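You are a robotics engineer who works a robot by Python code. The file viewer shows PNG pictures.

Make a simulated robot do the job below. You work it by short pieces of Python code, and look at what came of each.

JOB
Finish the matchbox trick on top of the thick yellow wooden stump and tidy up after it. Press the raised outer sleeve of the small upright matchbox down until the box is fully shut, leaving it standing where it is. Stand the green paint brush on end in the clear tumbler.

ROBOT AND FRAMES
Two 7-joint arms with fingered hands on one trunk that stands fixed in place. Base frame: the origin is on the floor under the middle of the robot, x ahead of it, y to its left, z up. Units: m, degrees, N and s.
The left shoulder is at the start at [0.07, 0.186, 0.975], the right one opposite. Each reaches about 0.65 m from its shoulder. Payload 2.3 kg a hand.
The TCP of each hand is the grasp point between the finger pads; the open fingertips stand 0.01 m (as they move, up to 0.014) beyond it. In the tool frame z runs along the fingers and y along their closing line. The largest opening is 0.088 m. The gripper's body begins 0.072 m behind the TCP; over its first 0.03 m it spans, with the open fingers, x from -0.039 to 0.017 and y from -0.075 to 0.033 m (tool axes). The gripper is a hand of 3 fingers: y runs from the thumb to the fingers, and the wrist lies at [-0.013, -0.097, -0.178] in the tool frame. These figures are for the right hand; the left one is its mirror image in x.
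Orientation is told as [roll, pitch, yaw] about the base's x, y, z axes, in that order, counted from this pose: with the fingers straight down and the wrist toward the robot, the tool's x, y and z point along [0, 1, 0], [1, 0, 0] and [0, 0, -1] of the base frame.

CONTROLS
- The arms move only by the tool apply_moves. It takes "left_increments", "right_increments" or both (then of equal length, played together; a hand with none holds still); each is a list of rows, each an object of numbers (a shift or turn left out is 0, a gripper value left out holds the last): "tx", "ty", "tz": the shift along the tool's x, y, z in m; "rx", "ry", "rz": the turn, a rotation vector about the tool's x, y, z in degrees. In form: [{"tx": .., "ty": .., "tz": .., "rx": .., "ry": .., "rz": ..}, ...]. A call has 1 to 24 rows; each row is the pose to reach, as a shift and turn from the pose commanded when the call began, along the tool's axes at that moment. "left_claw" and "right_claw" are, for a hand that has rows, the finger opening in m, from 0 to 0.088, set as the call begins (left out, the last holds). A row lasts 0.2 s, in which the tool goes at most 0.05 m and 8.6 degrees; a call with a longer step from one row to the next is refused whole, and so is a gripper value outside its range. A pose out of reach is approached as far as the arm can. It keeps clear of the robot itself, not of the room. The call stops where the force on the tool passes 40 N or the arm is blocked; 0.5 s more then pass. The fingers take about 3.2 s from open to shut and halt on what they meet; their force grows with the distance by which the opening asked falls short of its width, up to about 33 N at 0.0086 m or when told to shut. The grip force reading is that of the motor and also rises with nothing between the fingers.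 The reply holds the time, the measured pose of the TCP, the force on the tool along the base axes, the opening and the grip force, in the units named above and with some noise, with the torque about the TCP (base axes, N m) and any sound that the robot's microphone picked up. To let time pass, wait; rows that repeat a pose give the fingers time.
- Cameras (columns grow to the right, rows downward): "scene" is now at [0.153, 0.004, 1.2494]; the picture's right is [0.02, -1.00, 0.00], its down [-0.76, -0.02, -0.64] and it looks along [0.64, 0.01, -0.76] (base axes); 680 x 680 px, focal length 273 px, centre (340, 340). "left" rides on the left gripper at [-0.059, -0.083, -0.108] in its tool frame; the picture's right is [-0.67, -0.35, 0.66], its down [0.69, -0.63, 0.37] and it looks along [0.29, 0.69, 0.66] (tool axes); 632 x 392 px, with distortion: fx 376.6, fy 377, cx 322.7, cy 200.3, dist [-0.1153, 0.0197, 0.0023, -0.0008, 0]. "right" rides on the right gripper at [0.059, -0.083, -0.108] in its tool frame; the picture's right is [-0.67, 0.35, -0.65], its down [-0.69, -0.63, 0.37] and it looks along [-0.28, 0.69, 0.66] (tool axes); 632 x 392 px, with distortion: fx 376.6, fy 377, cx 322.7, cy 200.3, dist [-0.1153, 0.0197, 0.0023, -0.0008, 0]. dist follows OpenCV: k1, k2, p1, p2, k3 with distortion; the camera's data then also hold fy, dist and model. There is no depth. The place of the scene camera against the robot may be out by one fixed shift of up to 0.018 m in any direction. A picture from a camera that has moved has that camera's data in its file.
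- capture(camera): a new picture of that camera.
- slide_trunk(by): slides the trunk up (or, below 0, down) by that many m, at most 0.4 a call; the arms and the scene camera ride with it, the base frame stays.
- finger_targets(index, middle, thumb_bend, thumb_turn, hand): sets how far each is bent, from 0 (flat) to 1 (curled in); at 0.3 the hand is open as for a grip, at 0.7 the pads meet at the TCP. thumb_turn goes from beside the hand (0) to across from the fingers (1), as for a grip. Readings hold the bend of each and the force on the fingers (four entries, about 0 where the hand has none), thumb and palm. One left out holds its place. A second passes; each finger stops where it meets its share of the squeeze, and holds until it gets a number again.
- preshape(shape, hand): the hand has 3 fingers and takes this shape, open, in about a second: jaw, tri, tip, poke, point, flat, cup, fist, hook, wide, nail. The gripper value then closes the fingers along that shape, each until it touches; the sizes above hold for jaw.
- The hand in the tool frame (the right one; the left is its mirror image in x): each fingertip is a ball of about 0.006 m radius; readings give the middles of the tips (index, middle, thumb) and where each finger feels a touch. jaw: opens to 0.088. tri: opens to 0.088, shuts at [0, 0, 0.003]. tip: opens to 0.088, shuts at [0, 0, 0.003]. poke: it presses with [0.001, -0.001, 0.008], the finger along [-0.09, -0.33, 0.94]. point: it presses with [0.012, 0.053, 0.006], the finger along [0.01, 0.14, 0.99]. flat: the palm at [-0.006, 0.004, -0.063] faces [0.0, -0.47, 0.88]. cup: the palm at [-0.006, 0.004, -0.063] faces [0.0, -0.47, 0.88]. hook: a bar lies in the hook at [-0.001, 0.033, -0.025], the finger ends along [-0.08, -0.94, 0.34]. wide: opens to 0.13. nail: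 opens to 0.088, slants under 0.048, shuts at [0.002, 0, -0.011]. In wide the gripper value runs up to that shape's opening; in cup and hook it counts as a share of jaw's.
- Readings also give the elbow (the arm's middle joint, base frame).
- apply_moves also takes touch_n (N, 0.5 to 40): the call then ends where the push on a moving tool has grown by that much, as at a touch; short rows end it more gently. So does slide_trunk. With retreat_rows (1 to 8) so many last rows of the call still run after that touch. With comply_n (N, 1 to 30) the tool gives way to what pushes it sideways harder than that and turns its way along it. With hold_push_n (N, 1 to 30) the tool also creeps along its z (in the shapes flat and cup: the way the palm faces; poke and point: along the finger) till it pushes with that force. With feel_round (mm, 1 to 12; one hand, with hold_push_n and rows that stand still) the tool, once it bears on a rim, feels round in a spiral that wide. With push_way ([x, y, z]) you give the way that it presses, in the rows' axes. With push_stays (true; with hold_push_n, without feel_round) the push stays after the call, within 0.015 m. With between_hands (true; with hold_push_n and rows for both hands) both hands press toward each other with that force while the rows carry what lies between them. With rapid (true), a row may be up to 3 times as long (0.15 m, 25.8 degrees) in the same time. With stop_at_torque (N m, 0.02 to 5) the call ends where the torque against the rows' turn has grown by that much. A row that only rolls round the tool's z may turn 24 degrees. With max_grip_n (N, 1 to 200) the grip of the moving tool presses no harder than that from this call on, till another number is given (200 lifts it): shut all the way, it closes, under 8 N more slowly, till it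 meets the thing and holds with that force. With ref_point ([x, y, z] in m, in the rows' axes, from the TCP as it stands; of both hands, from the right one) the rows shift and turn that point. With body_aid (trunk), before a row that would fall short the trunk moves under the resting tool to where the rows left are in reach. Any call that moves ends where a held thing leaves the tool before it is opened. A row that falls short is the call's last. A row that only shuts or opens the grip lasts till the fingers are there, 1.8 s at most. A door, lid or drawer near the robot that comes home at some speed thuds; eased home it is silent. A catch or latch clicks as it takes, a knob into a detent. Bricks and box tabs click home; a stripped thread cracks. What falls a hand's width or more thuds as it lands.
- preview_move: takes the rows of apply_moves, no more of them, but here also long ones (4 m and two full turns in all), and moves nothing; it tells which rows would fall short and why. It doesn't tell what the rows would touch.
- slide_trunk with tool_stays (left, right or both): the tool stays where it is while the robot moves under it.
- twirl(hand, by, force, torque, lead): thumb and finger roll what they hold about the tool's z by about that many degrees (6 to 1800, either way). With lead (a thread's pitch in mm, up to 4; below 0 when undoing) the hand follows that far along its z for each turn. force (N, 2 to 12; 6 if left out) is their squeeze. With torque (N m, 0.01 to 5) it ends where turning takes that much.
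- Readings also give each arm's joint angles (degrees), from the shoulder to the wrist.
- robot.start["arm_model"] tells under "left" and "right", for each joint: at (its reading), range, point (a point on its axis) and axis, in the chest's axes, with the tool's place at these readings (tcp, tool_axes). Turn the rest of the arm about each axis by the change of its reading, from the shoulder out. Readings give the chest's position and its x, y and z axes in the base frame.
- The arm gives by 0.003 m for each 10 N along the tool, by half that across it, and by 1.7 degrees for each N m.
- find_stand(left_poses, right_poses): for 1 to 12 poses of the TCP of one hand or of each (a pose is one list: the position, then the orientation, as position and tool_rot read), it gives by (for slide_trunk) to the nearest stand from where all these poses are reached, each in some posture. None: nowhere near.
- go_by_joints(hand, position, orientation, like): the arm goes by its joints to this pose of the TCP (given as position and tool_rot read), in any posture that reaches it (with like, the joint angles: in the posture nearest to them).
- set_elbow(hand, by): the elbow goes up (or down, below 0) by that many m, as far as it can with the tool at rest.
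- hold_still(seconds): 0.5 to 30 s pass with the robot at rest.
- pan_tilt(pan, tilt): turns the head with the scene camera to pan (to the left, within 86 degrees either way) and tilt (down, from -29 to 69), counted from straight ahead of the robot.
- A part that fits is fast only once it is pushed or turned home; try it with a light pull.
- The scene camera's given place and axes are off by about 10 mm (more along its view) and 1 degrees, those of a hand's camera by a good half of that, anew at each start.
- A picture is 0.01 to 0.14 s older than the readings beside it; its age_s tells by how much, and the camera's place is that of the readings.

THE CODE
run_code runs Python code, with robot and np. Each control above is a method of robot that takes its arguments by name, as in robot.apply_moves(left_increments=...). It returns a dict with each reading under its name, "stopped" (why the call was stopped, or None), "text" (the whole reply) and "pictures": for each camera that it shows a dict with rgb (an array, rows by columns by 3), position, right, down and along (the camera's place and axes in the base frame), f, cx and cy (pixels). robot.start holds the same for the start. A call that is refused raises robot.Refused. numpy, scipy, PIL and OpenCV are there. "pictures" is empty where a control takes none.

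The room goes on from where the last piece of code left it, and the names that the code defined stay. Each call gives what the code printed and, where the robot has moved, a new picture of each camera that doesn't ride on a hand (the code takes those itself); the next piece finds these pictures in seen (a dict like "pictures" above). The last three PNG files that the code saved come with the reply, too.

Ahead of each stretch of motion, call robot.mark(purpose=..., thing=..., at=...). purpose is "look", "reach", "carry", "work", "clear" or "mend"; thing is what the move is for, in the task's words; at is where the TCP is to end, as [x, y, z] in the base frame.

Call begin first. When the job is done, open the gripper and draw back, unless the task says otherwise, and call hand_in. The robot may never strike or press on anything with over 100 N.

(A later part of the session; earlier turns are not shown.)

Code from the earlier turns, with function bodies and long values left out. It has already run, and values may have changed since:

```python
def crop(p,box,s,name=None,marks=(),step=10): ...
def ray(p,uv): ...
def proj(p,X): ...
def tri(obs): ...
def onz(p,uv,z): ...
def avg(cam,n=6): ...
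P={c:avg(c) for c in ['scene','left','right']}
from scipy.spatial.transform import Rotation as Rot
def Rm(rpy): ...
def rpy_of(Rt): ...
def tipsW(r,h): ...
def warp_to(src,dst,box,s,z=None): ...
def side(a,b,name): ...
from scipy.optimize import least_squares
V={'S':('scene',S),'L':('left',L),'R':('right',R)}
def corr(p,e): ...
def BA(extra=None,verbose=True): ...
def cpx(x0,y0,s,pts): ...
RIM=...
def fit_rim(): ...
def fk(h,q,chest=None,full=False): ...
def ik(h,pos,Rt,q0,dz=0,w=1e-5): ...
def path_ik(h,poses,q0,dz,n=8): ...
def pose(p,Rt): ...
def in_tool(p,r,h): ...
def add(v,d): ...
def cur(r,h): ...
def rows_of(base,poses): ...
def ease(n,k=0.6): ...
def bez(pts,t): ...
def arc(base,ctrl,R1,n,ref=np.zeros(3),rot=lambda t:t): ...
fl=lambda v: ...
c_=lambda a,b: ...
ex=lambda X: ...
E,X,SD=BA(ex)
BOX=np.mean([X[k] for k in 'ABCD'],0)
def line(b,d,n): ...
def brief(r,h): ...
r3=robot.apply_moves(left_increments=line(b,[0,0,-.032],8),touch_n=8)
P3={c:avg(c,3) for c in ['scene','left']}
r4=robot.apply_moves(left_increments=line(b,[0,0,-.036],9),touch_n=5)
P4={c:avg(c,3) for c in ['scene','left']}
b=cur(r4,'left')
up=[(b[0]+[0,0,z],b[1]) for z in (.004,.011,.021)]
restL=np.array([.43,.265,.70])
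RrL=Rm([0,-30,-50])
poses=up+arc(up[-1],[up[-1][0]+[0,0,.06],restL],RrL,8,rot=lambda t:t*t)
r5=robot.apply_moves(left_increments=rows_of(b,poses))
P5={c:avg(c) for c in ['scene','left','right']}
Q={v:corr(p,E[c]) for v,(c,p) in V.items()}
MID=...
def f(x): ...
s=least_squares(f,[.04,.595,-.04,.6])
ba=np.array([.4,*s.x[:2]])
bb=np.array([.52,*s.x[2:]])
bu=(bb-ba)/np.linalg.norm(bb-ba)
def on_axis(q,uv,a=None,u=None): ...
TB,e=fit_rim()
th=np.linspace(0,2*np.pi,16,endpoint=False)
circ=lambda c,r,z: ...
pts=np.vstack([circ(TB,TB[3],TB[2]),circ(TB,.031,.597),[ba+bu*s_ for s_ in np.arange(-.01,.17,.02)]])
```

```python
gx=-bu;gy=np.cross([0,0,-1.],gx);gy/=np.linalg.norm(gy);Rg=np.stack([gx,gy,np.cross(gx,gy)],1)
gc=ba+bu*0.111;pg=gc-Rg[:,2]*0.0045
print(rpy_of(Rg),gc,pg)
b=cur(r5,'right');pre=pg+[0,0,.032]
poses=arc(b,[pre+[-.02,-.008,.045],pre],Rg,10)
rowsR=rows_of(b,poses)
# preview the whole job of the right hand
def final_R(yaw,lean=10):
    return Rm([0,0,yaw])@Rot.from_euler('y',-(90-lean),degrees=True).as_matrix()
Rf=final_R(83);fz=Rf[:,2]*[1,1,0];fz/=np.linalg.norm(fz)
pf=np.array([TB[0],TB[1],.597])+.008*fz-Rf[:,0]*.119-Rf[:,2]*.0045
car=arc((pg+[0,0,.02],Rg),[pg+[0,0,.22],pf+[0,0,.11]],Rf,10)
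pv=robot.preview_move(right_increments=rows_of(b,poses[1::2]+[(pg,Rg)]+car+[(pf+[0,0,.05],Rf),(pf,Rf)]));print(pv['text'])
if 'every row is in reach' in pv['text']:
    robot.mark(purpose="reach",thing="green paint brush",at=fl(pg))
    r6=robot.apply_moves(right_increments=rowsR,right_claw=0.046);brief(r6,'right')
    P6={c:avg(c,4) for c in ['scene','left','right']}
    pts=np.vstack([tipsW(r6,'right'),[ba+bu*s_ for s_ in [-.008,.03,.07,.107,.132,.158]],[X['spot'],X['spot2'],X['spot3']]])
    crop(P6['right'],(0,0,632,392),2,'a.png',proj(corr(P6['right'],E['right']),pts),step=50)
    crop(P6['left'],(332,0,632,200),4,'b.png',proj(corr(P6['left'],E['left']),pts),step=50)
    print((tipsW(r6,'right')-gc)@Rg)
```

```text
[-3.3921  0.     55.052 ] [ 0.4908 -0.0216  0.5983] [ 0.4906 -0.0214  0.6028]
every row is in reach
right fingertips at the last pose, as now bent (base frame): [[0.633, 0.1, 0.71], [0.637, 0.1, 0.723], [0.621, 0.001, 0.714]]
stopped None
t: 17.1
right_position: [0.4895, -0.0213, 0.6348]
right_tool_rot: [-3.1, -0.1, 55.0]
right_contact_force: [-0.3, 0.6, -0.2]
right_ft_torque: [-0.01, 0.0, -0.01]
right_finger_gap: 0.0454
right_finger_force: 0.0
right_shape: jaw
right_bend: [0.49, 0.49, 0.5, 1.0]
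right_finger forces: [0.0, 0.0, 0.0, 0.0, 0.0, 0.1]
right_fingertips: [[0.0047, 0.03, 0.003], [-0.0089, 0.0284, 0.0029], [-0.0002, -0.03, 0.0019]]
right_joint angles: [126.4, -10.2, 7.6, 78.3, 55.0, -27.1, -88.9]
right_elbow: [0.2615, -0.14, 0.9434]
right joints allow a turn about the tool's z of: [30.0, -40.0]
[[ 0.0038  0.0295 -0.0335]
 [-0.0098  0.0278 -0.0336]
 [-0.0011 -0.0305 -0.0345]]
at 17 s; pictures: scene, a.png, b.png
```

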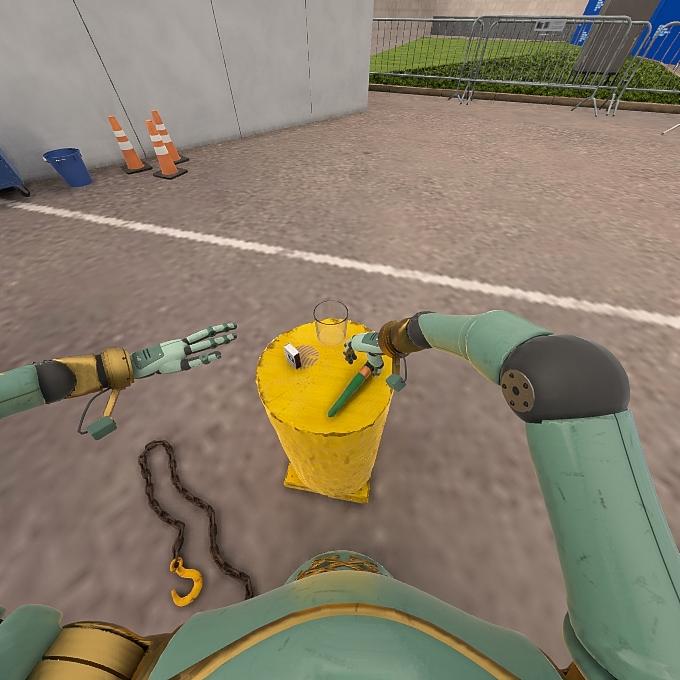

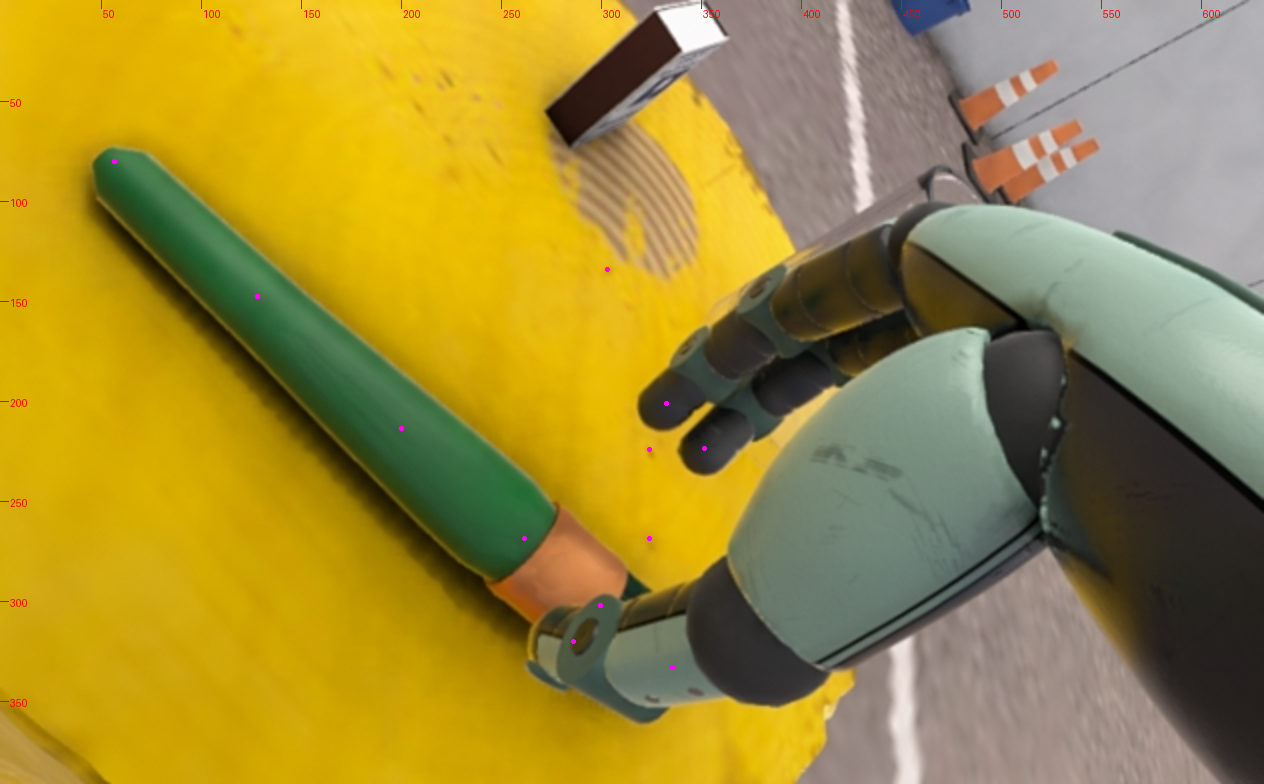

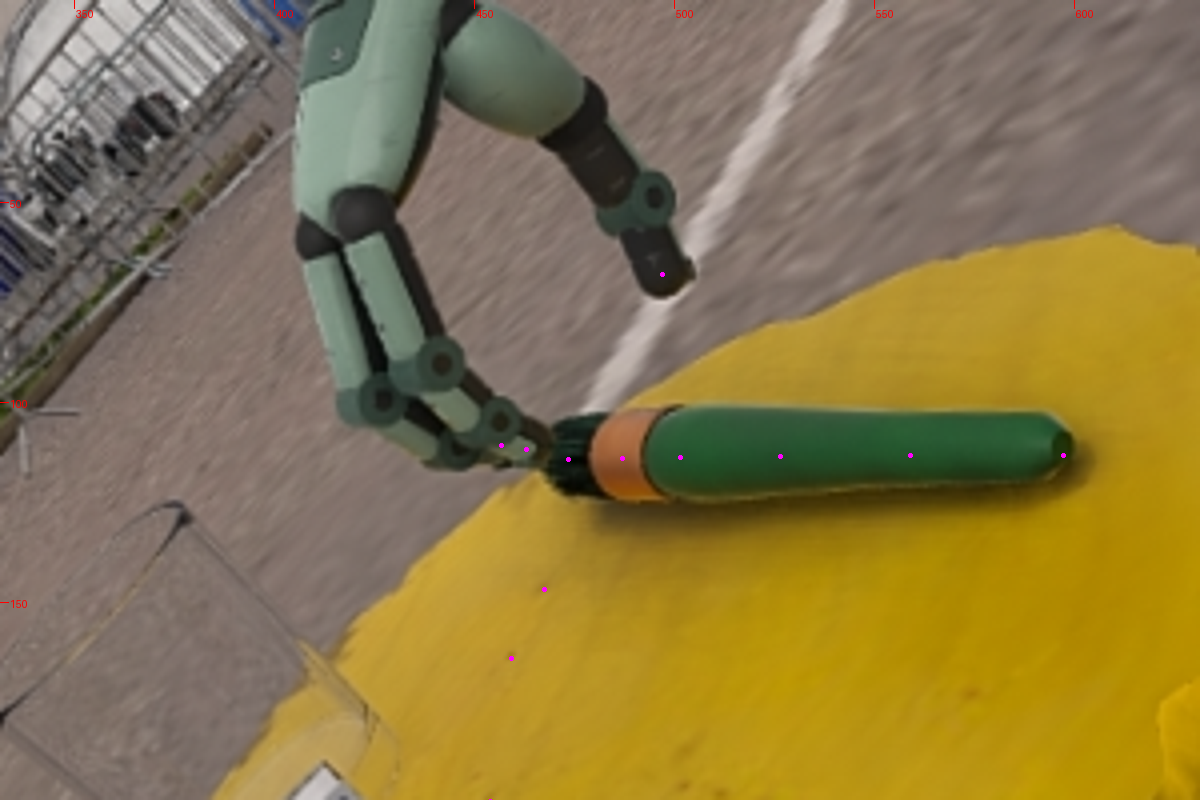

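```python
b=cur(r6,'right');pg=gc-Rg[:,2]*0.0008
robot.mark(purpose="reach",thing="green paint brush",at=fl(pg))
r7=robot.apply_moves(right_increments=rows_of(b,arc(b,[pg],b[1],5)));print(r7['stopped'],r7['right_position'],r7['right_contact_force'],(tipsW(r7,'right')-gc)@Rg)
if r7['stopped'] is None and np.linalg.norm(np.array(r7['right_position'])-pg)<.003:
    r7=robot.apply_moves(right_increments=[{}],right_claw=0.0,max_grip_n=12);brief(r7,'right')
P7={c:avg(c,4) for c in ['left','right']}
pts=np.vstack([tipsW(r7,'right'),[ba+bu*s_ for s_ in [-.008,.03,.07,.107,.132,.158]]])
crop(P7['right'],(0,0,632,392),2,'a.png',proj(corr(P7['right'],E['right']),pts),step=50)
crop(P7['left'],(332,0,632,200),4,'b.png',proj(corr(P7['left'],E['left']),pts),step=50)
print((tipsW(r7,'right')-gc)@Rg)
```

```text
None [0.4902, -0.0225, 0.5981] [-0.1, -0.3, 0.5] [[ 0.0047  0.0289  0.0032]
 [-0.0089  0.0273  0.0031]
 [-0.0002 -0.0311  0.0022]]
stopped None
t: 20.4
right_position: [0.49, -0.0226, 0.5979]
right_tool_rot: [-3.1, -0.1, 55.0]
right_contact_force: [0.2, 0.3, -0.4]
right_mean force: [0.14, -0.04, 0.11]
right_ft_torque: [0.0, 0.03, 0.05]
right_finger_gap: 0.0179
right_finger_force: 8.6
right_shape: jaw
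right_bend: [0.63, 0.63, 0.6, 1.0]
right_finger forces: [5.3, 2.5, 0.0, 0.1, 7.6, 0.1]
right_fingertips: [[0.0049, 0.014, 0.0027], [-0.0095, 0.014, 0.0027], [-0.0001, -0.0183, 0.0022]]
right_touch: [[0.0041, 0.0096, 0.0035], [-0.0088, 0.0107, 0.0019], [-0.0002, -0.0128, 0.002]]
right_joint angles: [119.4, -7.7, 10.3, 76.4, 55.2, -22.0, -93.8]
right_elbow: [0.2775, -0.1494, 0.9172]
right joints allow a turn about the tool's z of: [110.0, -40.0]
[[ 0.005   0.0127  0.0031]
 [-0.0094  0.0127  0.0032]
 [ 0.     -0.0196  0.0027]]
at 20 s; pictures: scene, a.png, b.png
```

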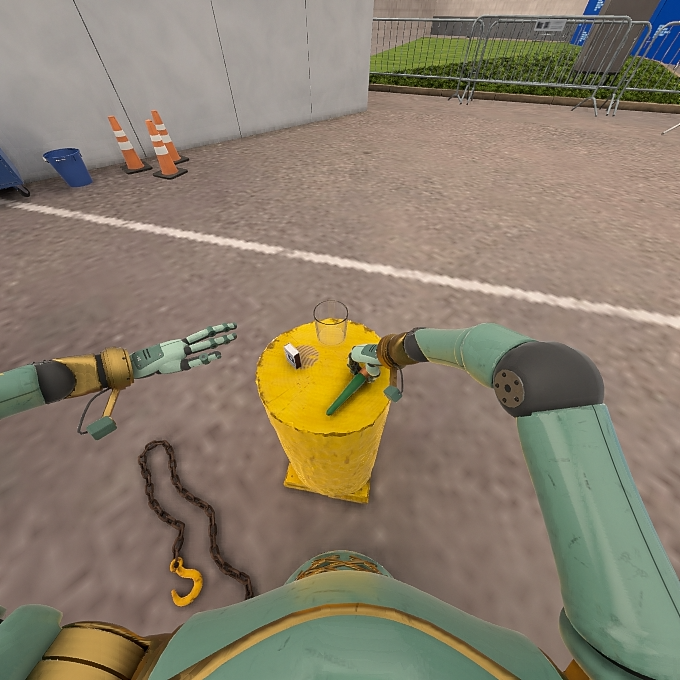

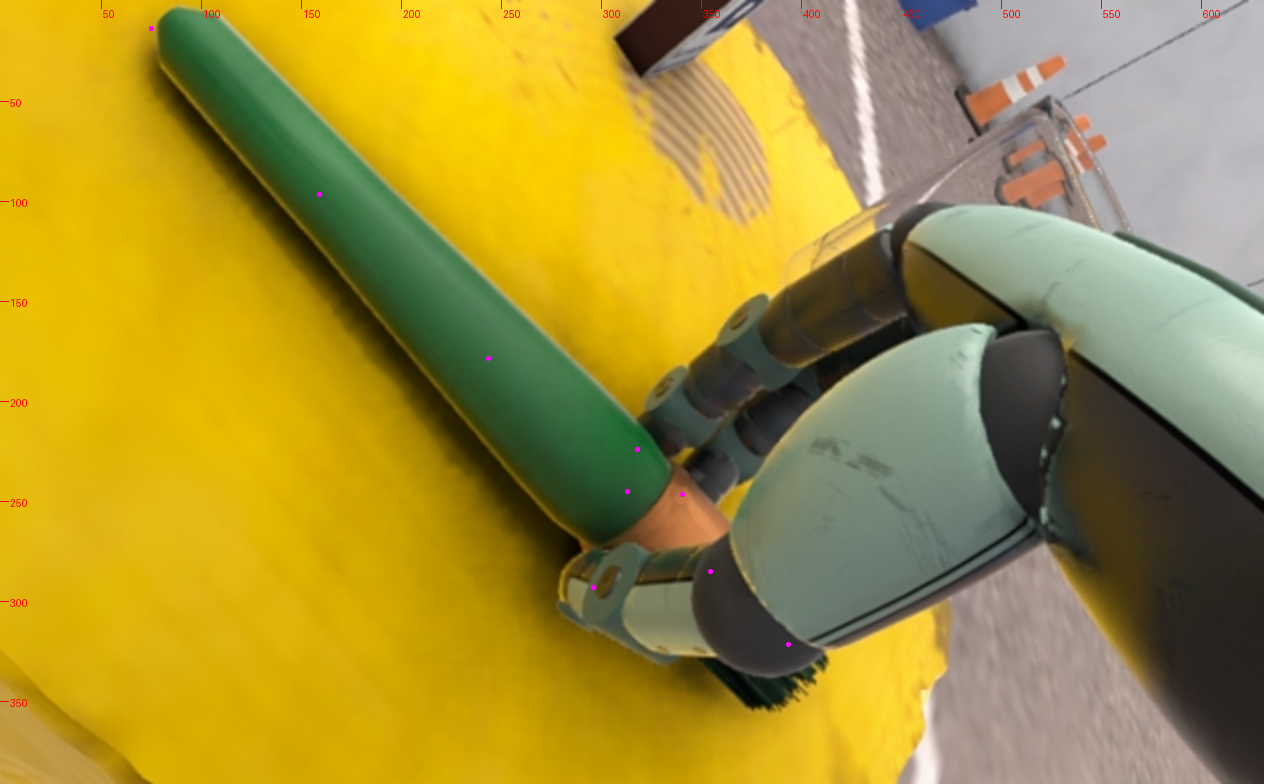

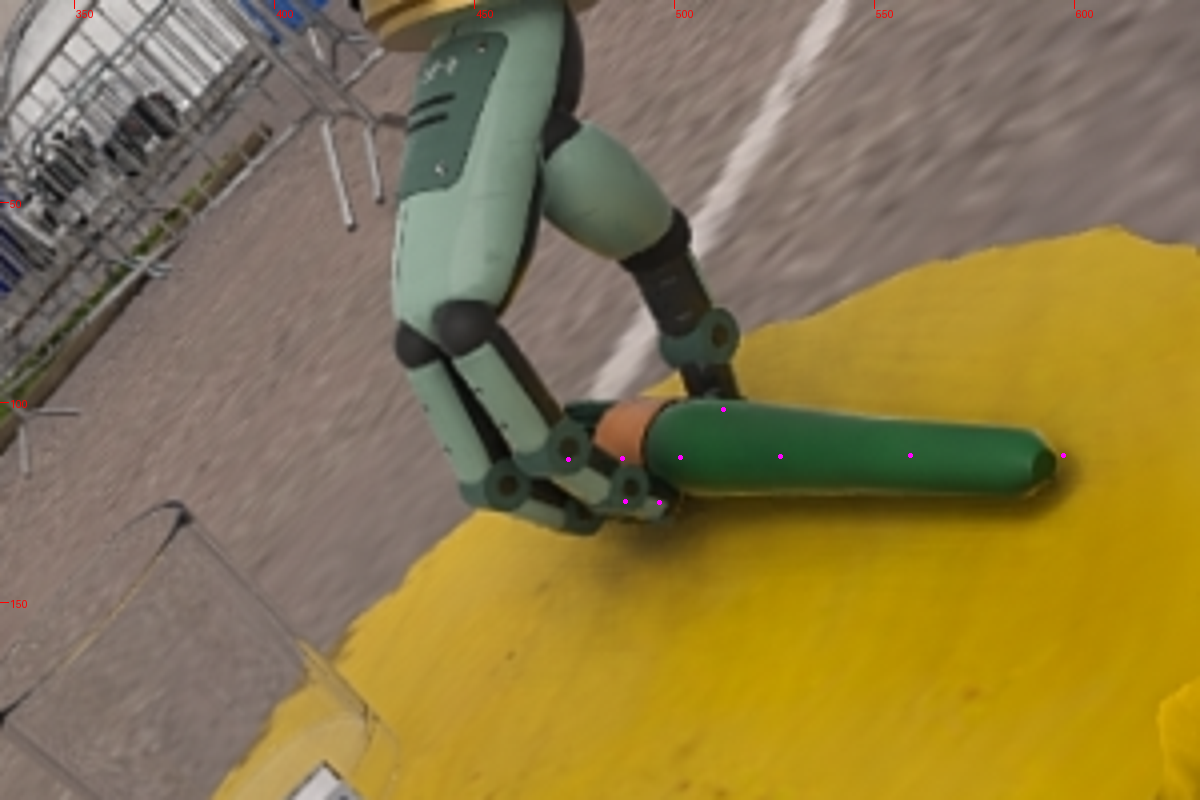

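```python
b=cur(r7,'right')
robot.mark(purpose="carry",thing="green paint brush",at=fl(pf))
r8=robot.apply_moves(right_increments=rows_of(b,arc(b,[b[0]+[0,0,.04]],b[1],4)));brief(r8,'right')
P8={c:avg(c,4) for c in ['left','right']}
def axis_pts(r,a=np.array([0,-.002,0]),u=np.array([1,.04,0])):
    p,Rt=cur(r,'right');return np.array([p+Rt@(a+u*s_) for s_ in [.119,.08,.04,.004,-.021,-.047]])
pts=axis_pts(r8)
crop(P8['right'],(0,0,632,392),2,'a.png',proj(corr(P8['right'],E['right']),pts),step=50)
crop(P8['left'],(332,0,632,200),4,'b.png',proj(corr(P8['left'],E['left']),pts),step=50)
```

```text
stopped None
t: 21.5
right_position: [0.491, -0.0214, 0.6378]
right_tool_rot: [-3.2, -0.2, 54.8]
right_contact_force: [-0.3, 0.0, 0.6]
right_ft_torque: [-0.02, 0.0, -0.04]
right_finger_gap: 0.0178
right_finger_force: 8.0
right_shape: jaw
right_bend: [0.63, 0.63, 0.6, 1.0]
right_finger forces: [5.3, 2.6, 0.0, 0.0, 7.9, 0.0]
right_fingertips: [[0.0054, 0.0128, 0.0037], [-0.0095, 0.014, 0.0027], [-0.0001, -0.0183, 0.0022]]
right_touch: [[0.0045, 0.0101, 0.0029], [-0.0094, 0.0096, 0.0018], [-0.0001, -0.0128, 0.0021]]
right_joint angles: [127.0, -11.0, 6.4, 77.9, 55.9, -28.5, -88.8]
right_elbow: [0.2638, -0.1403, 0.9408]
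right joints allow a turn about the tool's z of: [20.0, -40.0]
at 22 s; pictures: scene, a.png, b.png
```

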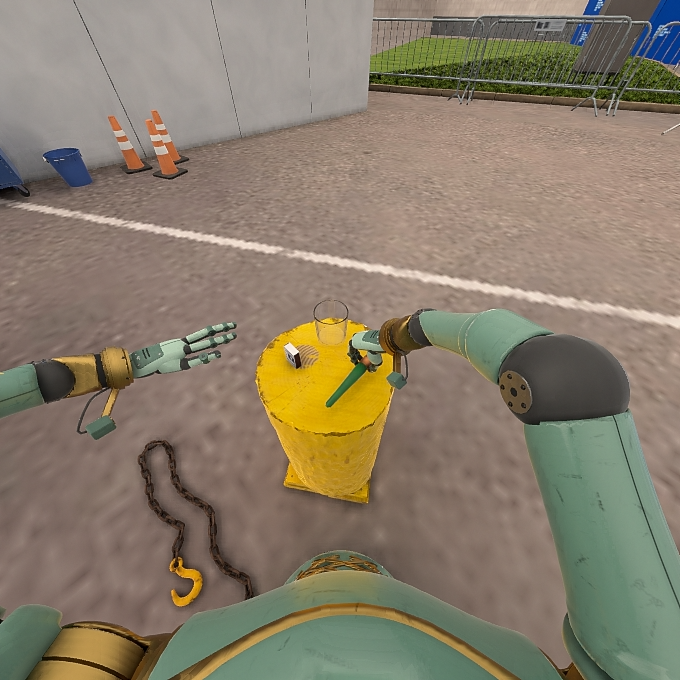

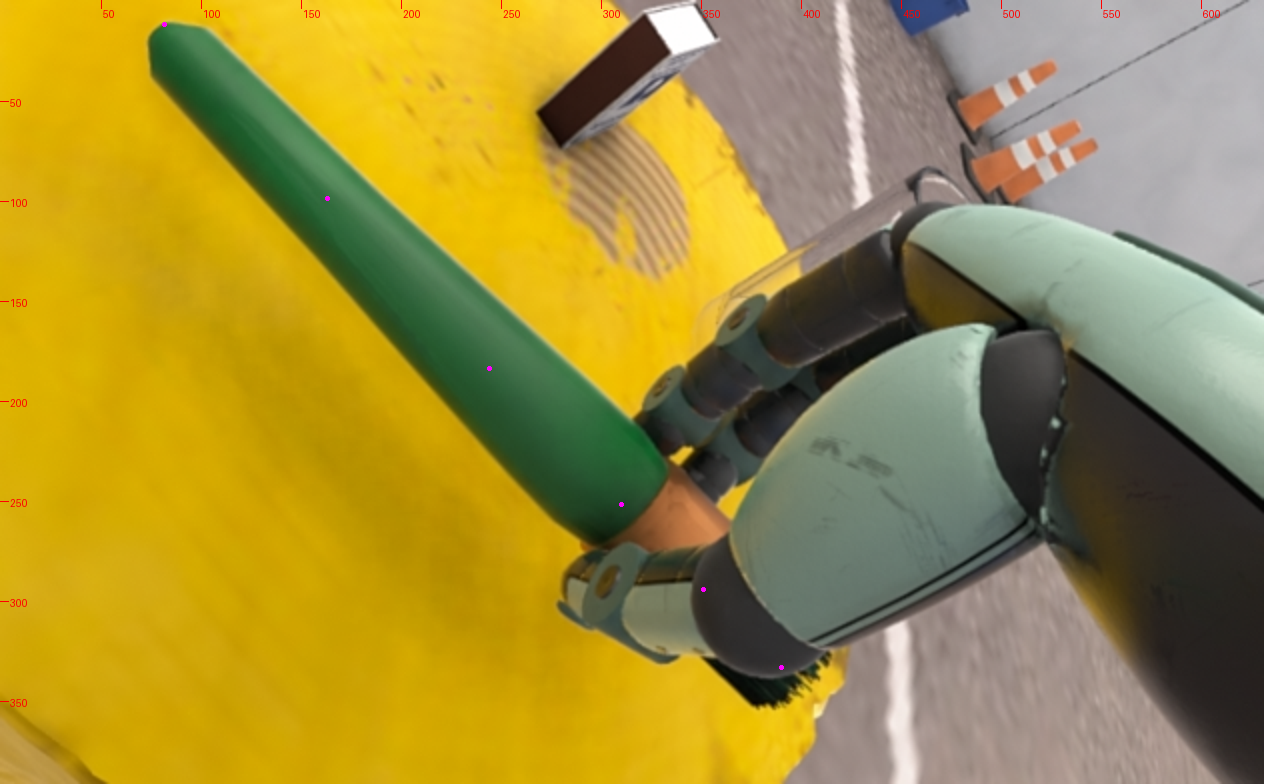

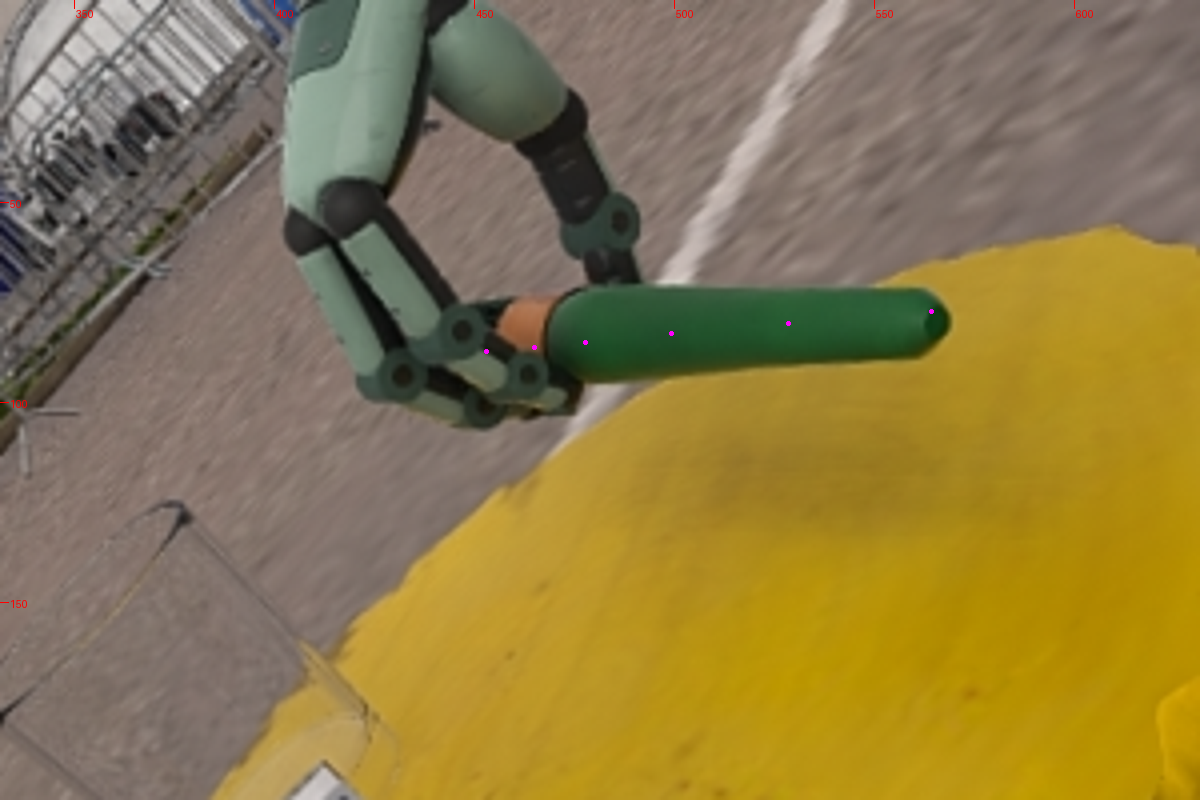

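```python
b=cur(r8,'right')
tipT=np.array([.119,.003,.002])
tip_goal=np.array([TB[0],TB[1],.597])+.008*fz
above=tip_goal+[0,0,.102]-Rf@tipT
poses=arc(b,[b[0]+[0.005,0,.13],above+[-.06,-.03,.03],above],Rf,15)
ok=True
for p,Rt in poses:
    t=p+Rt@tipT;d=np.linalg.norm(t[:2]-TB[:2]);print(p,t,round(d,3),round(np.linalg.norm(t[:2]-BOX[:2]),3))
    if d<.06 and t[2]<.695: ok=False
rowsR=rows_of(b,poses)
pv=robot.preview_move(right_increments=rowsR+rows_of(b,[(above-[0,0,.05],Rf),(above-[0,0,.102],Rf)]));print(pv['text'],ok)
if ok and 'every row is in reach' in pv['text']:
    r9=robot.apply_moves(right_increments=rowsR);brief(r9,'right')
    P9={c:avg(c,4) for c in ['scene','left','right']}
    pts=np.vstack([axis_pts(r9),circ(TB,TB[3],TB[2]),circ(TB,.031,.597)])
    crop(P9['right'],(0,0,632,392),2,'a.png',proj(corr(P9['right'],E['right']),pts),step=50)
    crop(P9['left'],(200,0,460,230),4,'b.png',proj(corr(P9['left'],E['left']),pts),step=50)
    crop(P9['scene'],(280,220,420,370),7,'c.png',proj(corr(P9['scene'],E['scene']),pts))
```

```text
[ 0.4918 -0.0213  0.651 ] [0.396  0.0481 0.6371] 0.208 0.156
[ 0.4936 -0.0206  0.6689] [0.3976 0.0464 0.6475] 0.207 0.155
[ 0.4971 -0.0191  0.6901] [0.4014 0.0448 0.6595] 0.203 0.153
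[ 0.5027 -0.0165  0.713 ] [0.4083 0.0434 0.672 ] 0.196 0.149
[ 0.5106 -0.0127  0.7362] [0.419  0.0426 0.6841] 0.185 0.141
[ 0.5209 -0.0075  0.7584] [0.4334 0.0423 0.6948] 0.171 0.131
[ 0.5331 -0.0013  0.7784] [0.4515 0.0427 0.7037] 0.153 0.119
[0.547  0.0058 0.7951] [0.4726 0.0436 0.7101] 0.132 0.107
[0.5617 0.0134 0.8079] [0.4957 0.0449 0.714 ] 0.109 0.096
[0.5765 0.021  0.8167] [0.5198 0.0465 0.7152] 0.085 0.091
[0.5908 0.0283 0.8215] [0.5435 0.0482 0.7141] 0.061 0.091
[0.6038 0.035  0.8229] [0.5656 0.0499 0.7112] 0.039 0.097
[0.615  0.0406 0.8218] [0.585  0.0514 0.7071] 0.019 0.105
[0.6238 0.0451 0.8192] [0.6007 0.0526 0.7027] 0.004 0.114
[0.6301 0.0482 0.8165] [0.6119 0.0535 0.699 ] 0.008 0.121
every row is in reach
right fingertips at the last pose, as now bent (base frame): [[0.633, 0.061, 0.71], [0.635, 0.062, 0.725], [0.629, 0.03, 0.715]] True
stopped None
t: 25.7
right_position: [0.6283, 0.0472, 0.8185]
right_tool_rot: [-80.0, 0.0, 83.1]
right_contact_force: [0.8, 0.8, 0.1]
right_ft_torque: [0.01, -0.02, -0.04]
right_finger_gap: 0.0171
right_finger_force: 7.9
right_shape: jaw
right_bend: [0.63, 0.63, 0.6, 1.0]
right_finger forces: [5.6, 2.6, 0.0, 0.1, 7.8, 0.1]
right_fingertips: [[0.0054, 0.0128, 0.0037], [-0.0099, 0.0136, 0.0031], [0.0013, -0.0177, 0.0021]]
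right_touch: [[0.0056, 0.0106, 0.0033], [-0.0085, 0.0109, 0.0028], [-0.0002, -0.0143, 0.0019]]
right_joint angles: [116.8, -2.1, 47.5, 59.9, 10.0, 16.2, -133.9]
right_elbow: [0.2813, -0.1605, 0.9146]
right joints allow a turn about the tool's z of: [80.0, -20.0]
at 26 s; pictures: scene, a.png, b.png, c.png
```

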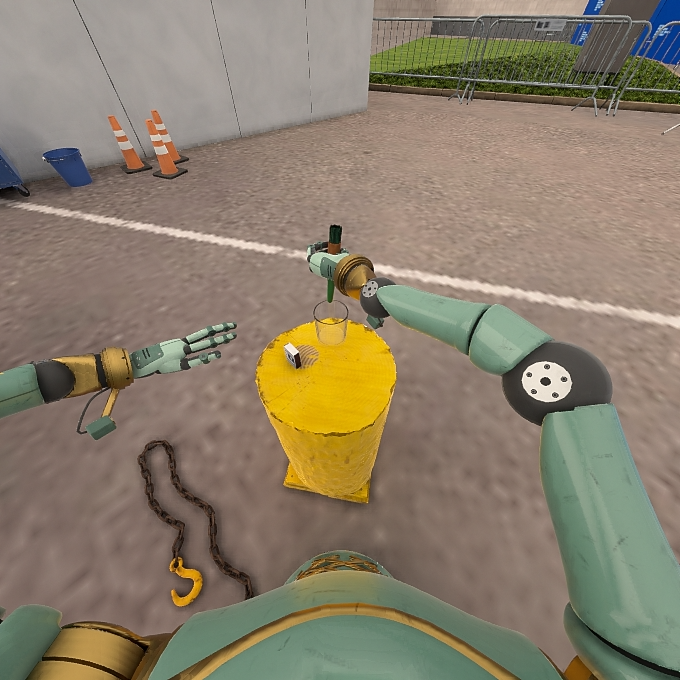

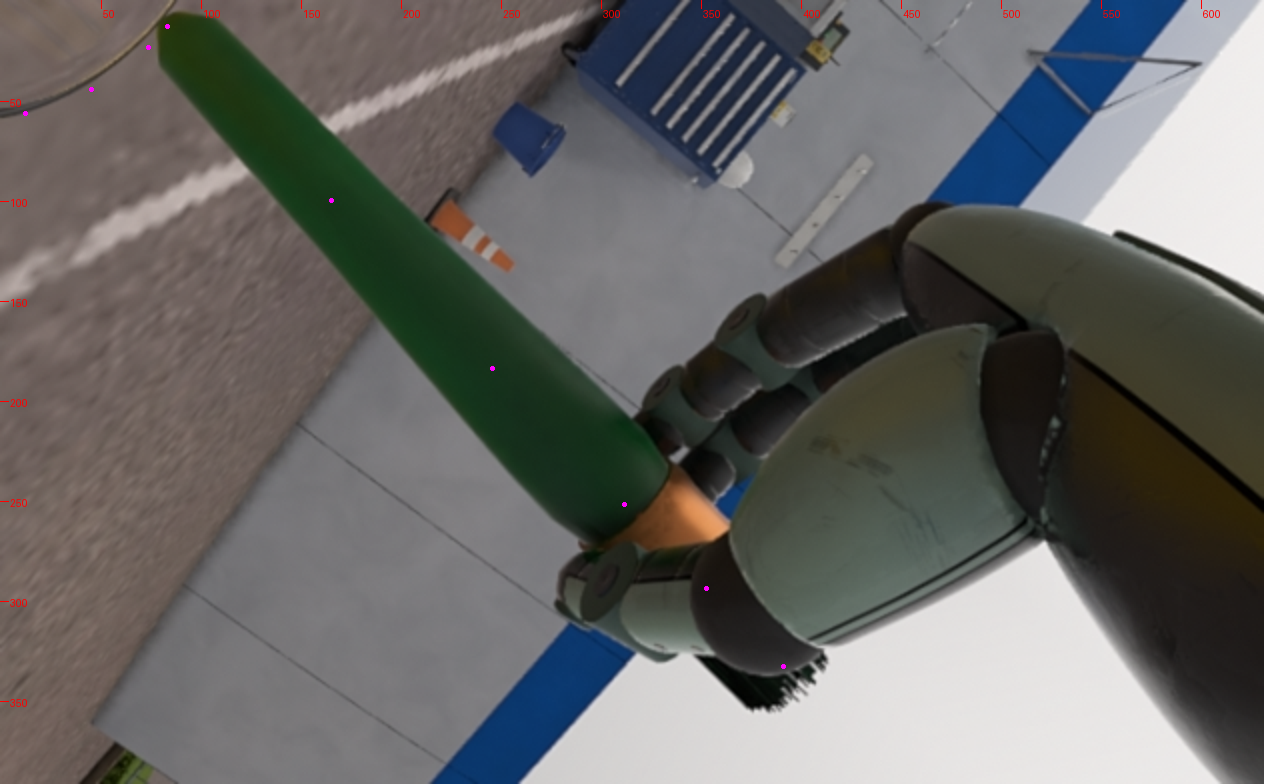

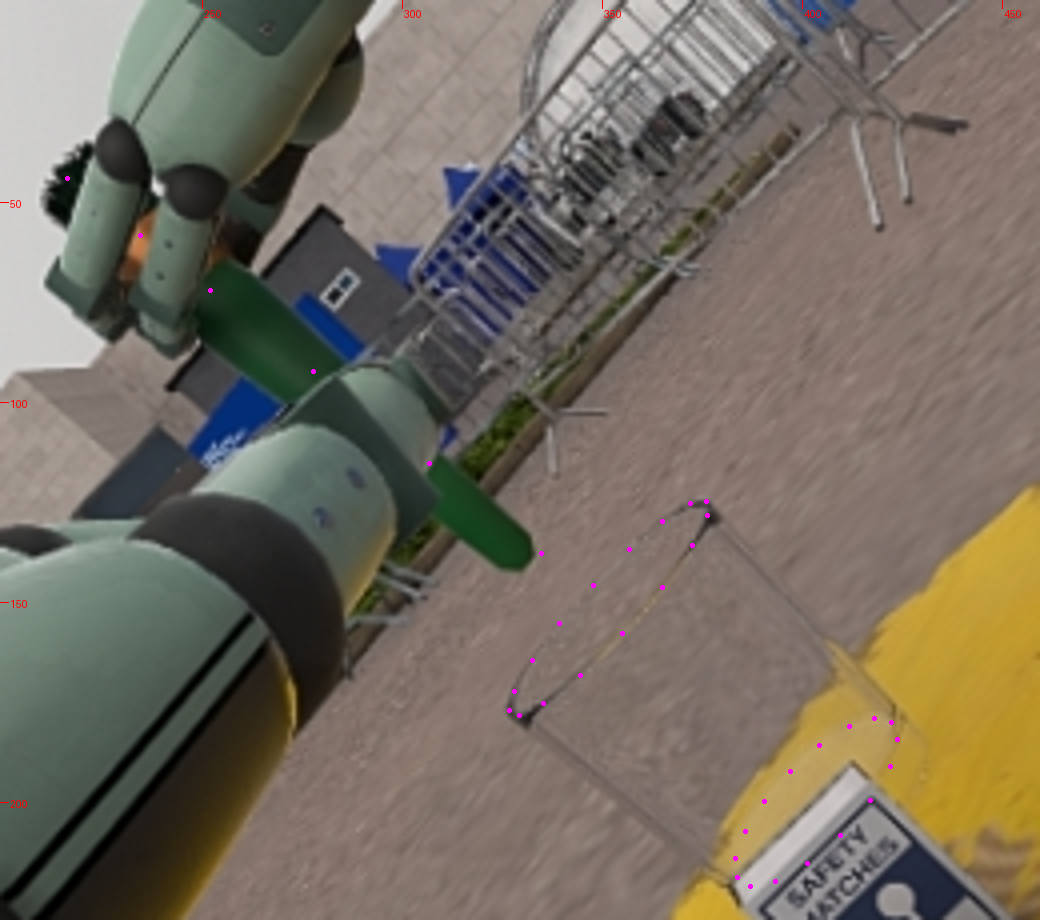

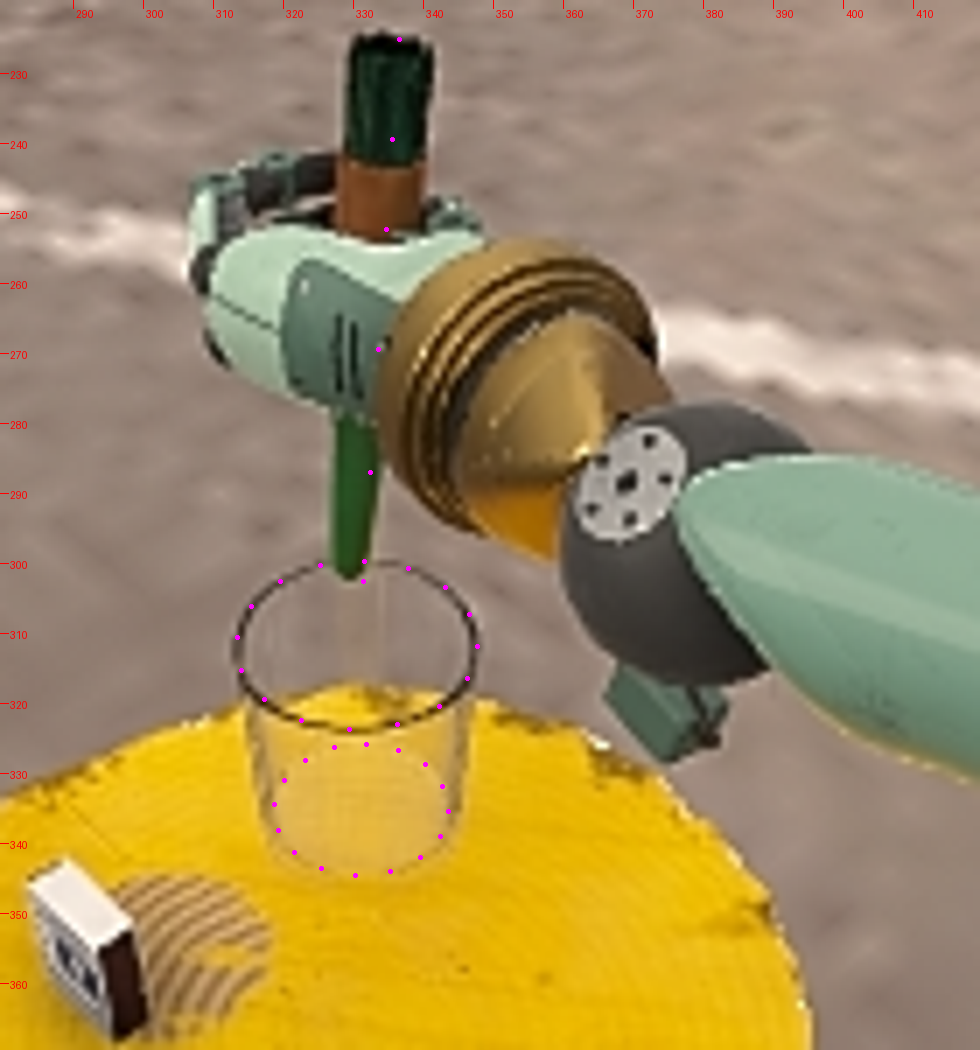

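```python
qL,qS,qR=[corr(P9[c],E[c]) for c in ['left','scene','right']]
tipW,e=tri([(qL,(331.8,140.3)),(qS,(329.4,301.8))]);b=cur(r9,'right')
grip=b[0]+b[1]@np.array([0,-.001,0]);ax=(grip-tipW)/np.linalg.norm(grip-tipW)
ld=ax*[1,1,0];ld/=np.linalg.norm(ld)
print(tipW,e,ax,np.degrees(np.arccos(ax[2])),b[1].T@(tipW-b[0]))
tip_goal=np.array([TB[0],TB[1],.597])+.008*ld
d=tip_goal-tipW;print(d)
assert np.linalg.norm(d[:2])<.012
robot.mark(purpose="carry",thing="green paint brush",at=fl(b[0]+d))
r10=robot.apply_moves(right_increments=rows_of(b,arc(b,[b[0]+d*[1,1,.4],b[0]+d+[0,0,.009]],b[1],8)));print(r10['stopped'],r10['right_position'],r10['right_contact_force'])
if r10['stopped'] is None:
    b2=cur(r10,'right');dz=(b[0]+d)[2]-b2[0][2]-.002
    r10=robot.apply_moves(right_increments=line(b2,[0,0,dz],5),touch_n=1.5)
brief(r10,'right')
P10={c:avg(c,4) for c in ['scene','left','right']}
b3=cur(r10,'right');tnow=b3[0]+b3[1]@b[1].T@(tipW-b[0]);print(tnow)
pts=np.vstack([tnow,circ(TB,TB[3],TB[2]),circ(TB,.031,.597)])
crop(P10['right'],(0,0,632,392),2,'a.png',proj(corr(P10['right'],E['right']),pts),step=50)
crop(P10['left'],(250,40,480,270),4,'b.png',proj(corr(P10['left'],E['left']),pts),step=50)
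crop(P10['scene'],(280,250,420,380),7,'c.png')
```

```text
[0.6093 0.0569 0.7023] [0.0, 0.0] [ 0.1597 -0.0905  0.983 ] 10.576809899283667 [0.1179 0.0073 0.0005]
[ 0.0016 -0.0064 -0.1053]
None [0.6313, 0.042, 0.7219] [-0.1, 0.1, -0.4]
stopped stopped in row 5 (right hand): the force on the tool changed by as much as was asked; the commanded pose now lies on the row's line, as far along as the tool got
t: 29.3
right_position: [0.6302, 0.0426, 0.7149]
right_tool_rot: [-79.9, 0.0, 83.2]
right_contact_force: [0.5, 0.7, 0.2]
right_ft_torque: [0.04, -0.05, 0.0]
right_finger_gap: 0.0169
right_finger_force: 9.2
right_shape: jaw
right_bend: [0.63, 0.63, 0.6, 1.0]
right_finger forces: [6.8, 2.4, 0.0, 0.0, 8.4, 0.0]
right_fingertips: [[0.0054, 0.0128, 0.0037], [-0.0099, 0.0136, 0.0031], [0.0001, -0.0183, 0.0016]]
right_touch: [[0.0045, 0.0104, 0.0029], [-0.0083, 0.0091, 0.0032], [-0.0003, -0.014, 0.0022]]
right_joint angles: [97.3, 0.7, 54.8, 58.1, -13.9, 24.4, -128.0]
right_elbow: [0.2987, -0.1684, 0.8377]
right joints allow a turn about the tool's z of: [60.0, -40.0]
stopped in row 5 (right hand): the force on the tool changed by as much as was asked; the commanded pose now lies on the row's line, as far along as the tool got
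[0.611  0.0523 0.5987]
at 29 s; pictures: scene, a.png, b.png, c.png
```

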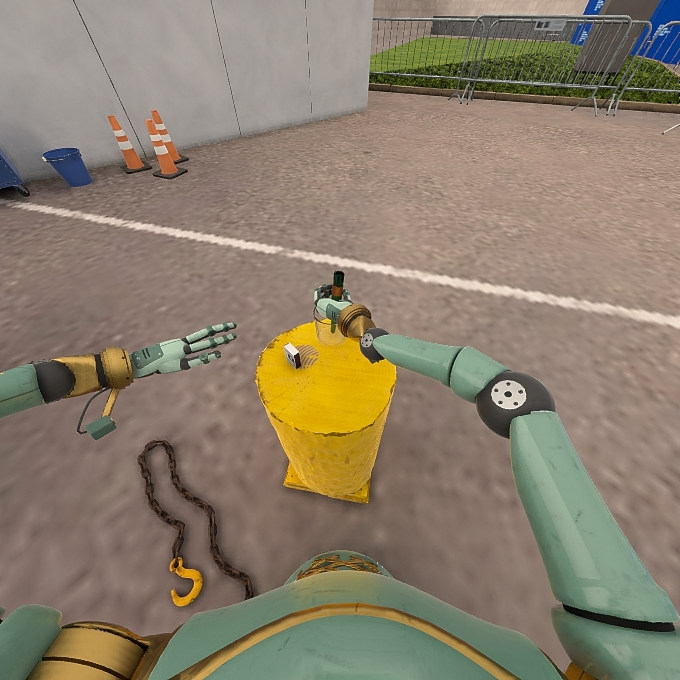

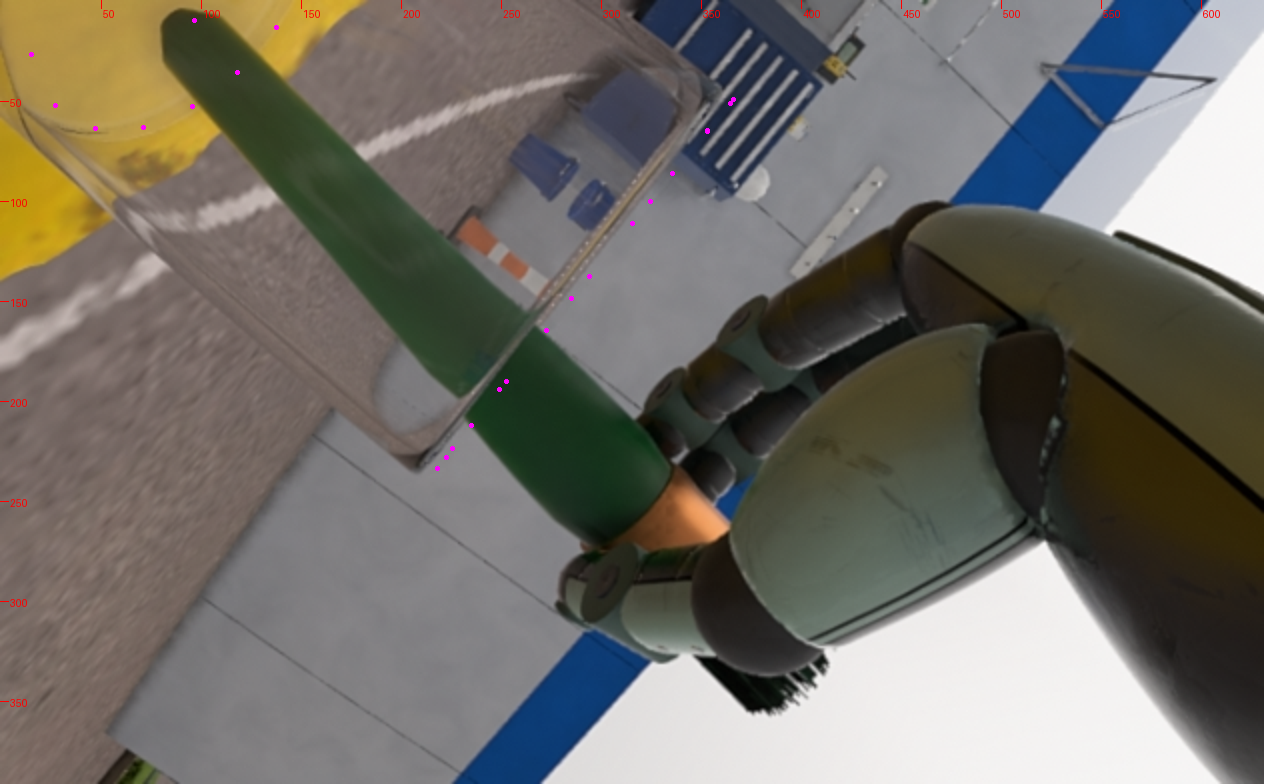

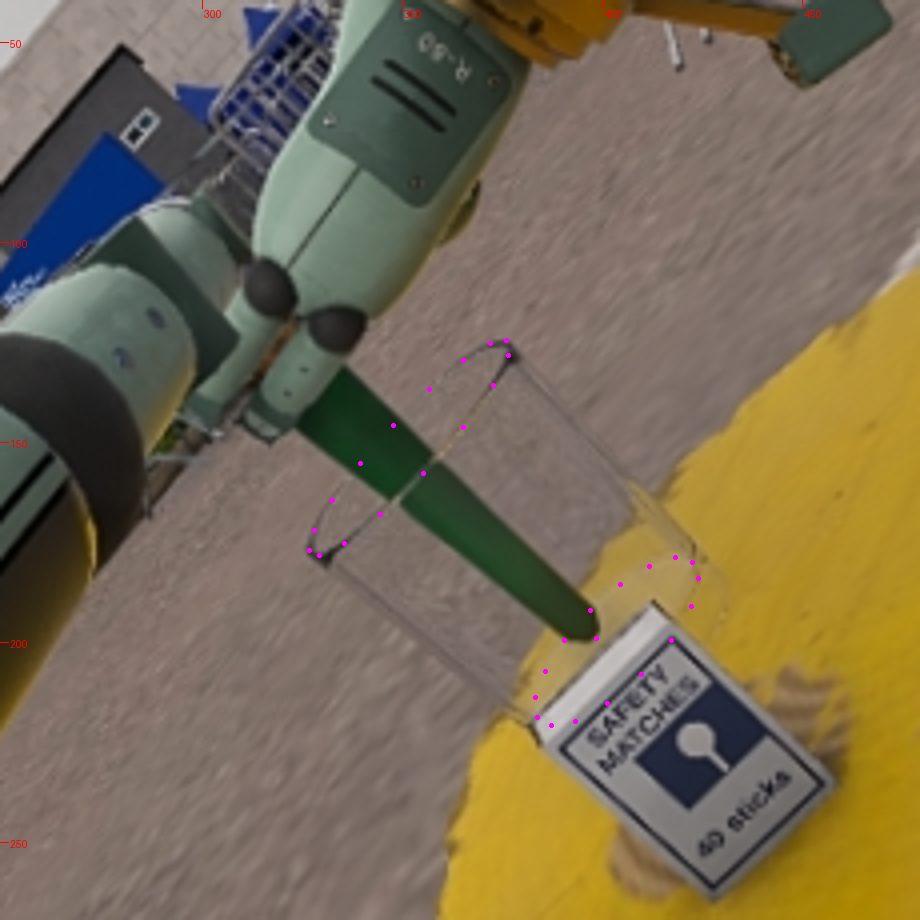

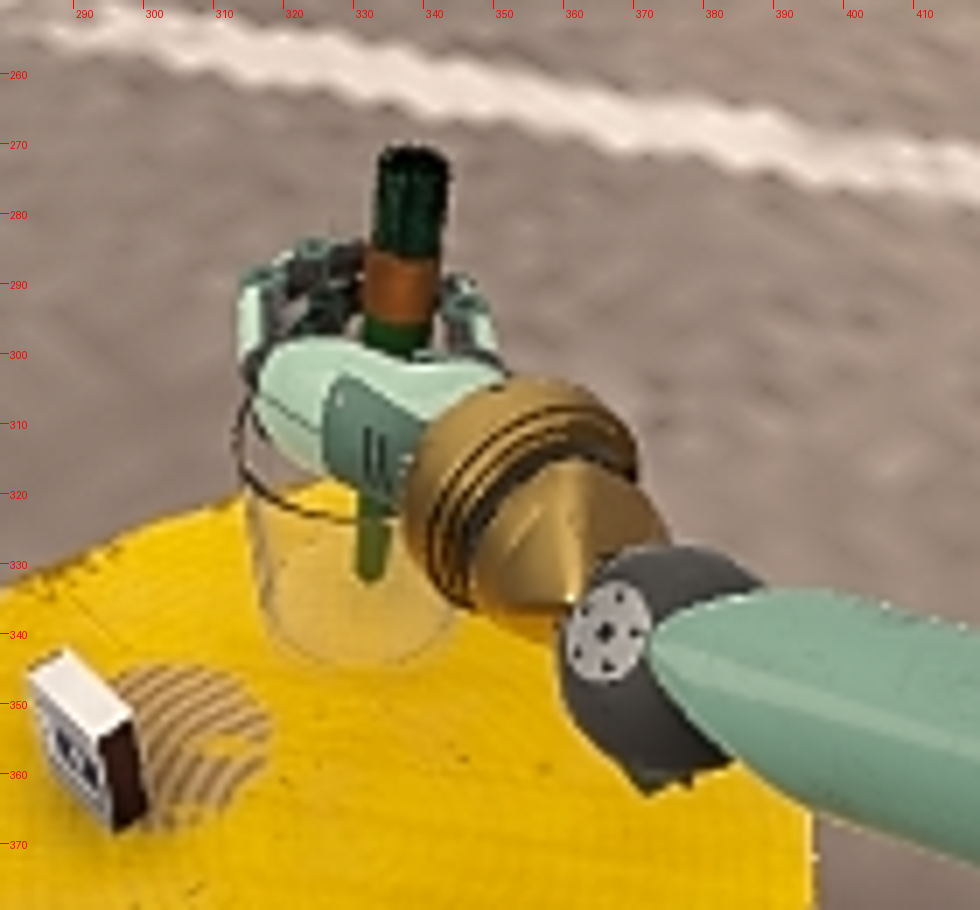

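```python
b=cur(r10,'right');restR=np.array([.50,-.10,.78])
robot.mark(purpose="clear",thing="green paint brush",at=fl(restR))
r11=robot.apply_moves(right_increments=[{}],right_claw=0.06);brief(r11,'right')
P11={c:avg(c,3) for c in ['scene','left','right']}
crop(P11['right'],(0,0,632,392),2,'a.png',step=50)
crop(P11['left'],(250,40,480,270),4,'b.png',step=50)
crop(P11['scene'],(280,250,420,380),7,'c.png')
```

```text
stopped None
t: 30.9
right_position: [0.6297, 0.0424, 0.7148]
right_tool_rot: [-79.9, 0.0, 83.2]
right_contact_force: [-0.1, -0.2, 0.2]
right_mean force: [0.0, -0.05, 0.1]
right_ft_torque: [0.0, -0.02, 0.01]
right_finger_gap: 0.0617
right_finger_force: 0.2
right_shape: jaw
right_bend: [0.42, 0.43, 0.42, 0.99]
right_finger forces: [0.0, 0.0, 0.0, 0.1, 0.1, 0.0]
right_fingertips: [[0.0047, 0.0367, 0.0039], [-0.0096, 0.0359, 0.003], [0.0002, -0.037, 0.003]]
right_joint angles: [97.3, 0.8, 54.7, 58.2, -13.9, 24.6, -128.0]
right_elbow: [0.2987, -0.1684, 0.8377]
right joints allow a turn about the tool's z of: [60.0, -40.0]
at 31 s; pictures: scene, a.png, b.png, c.png
```

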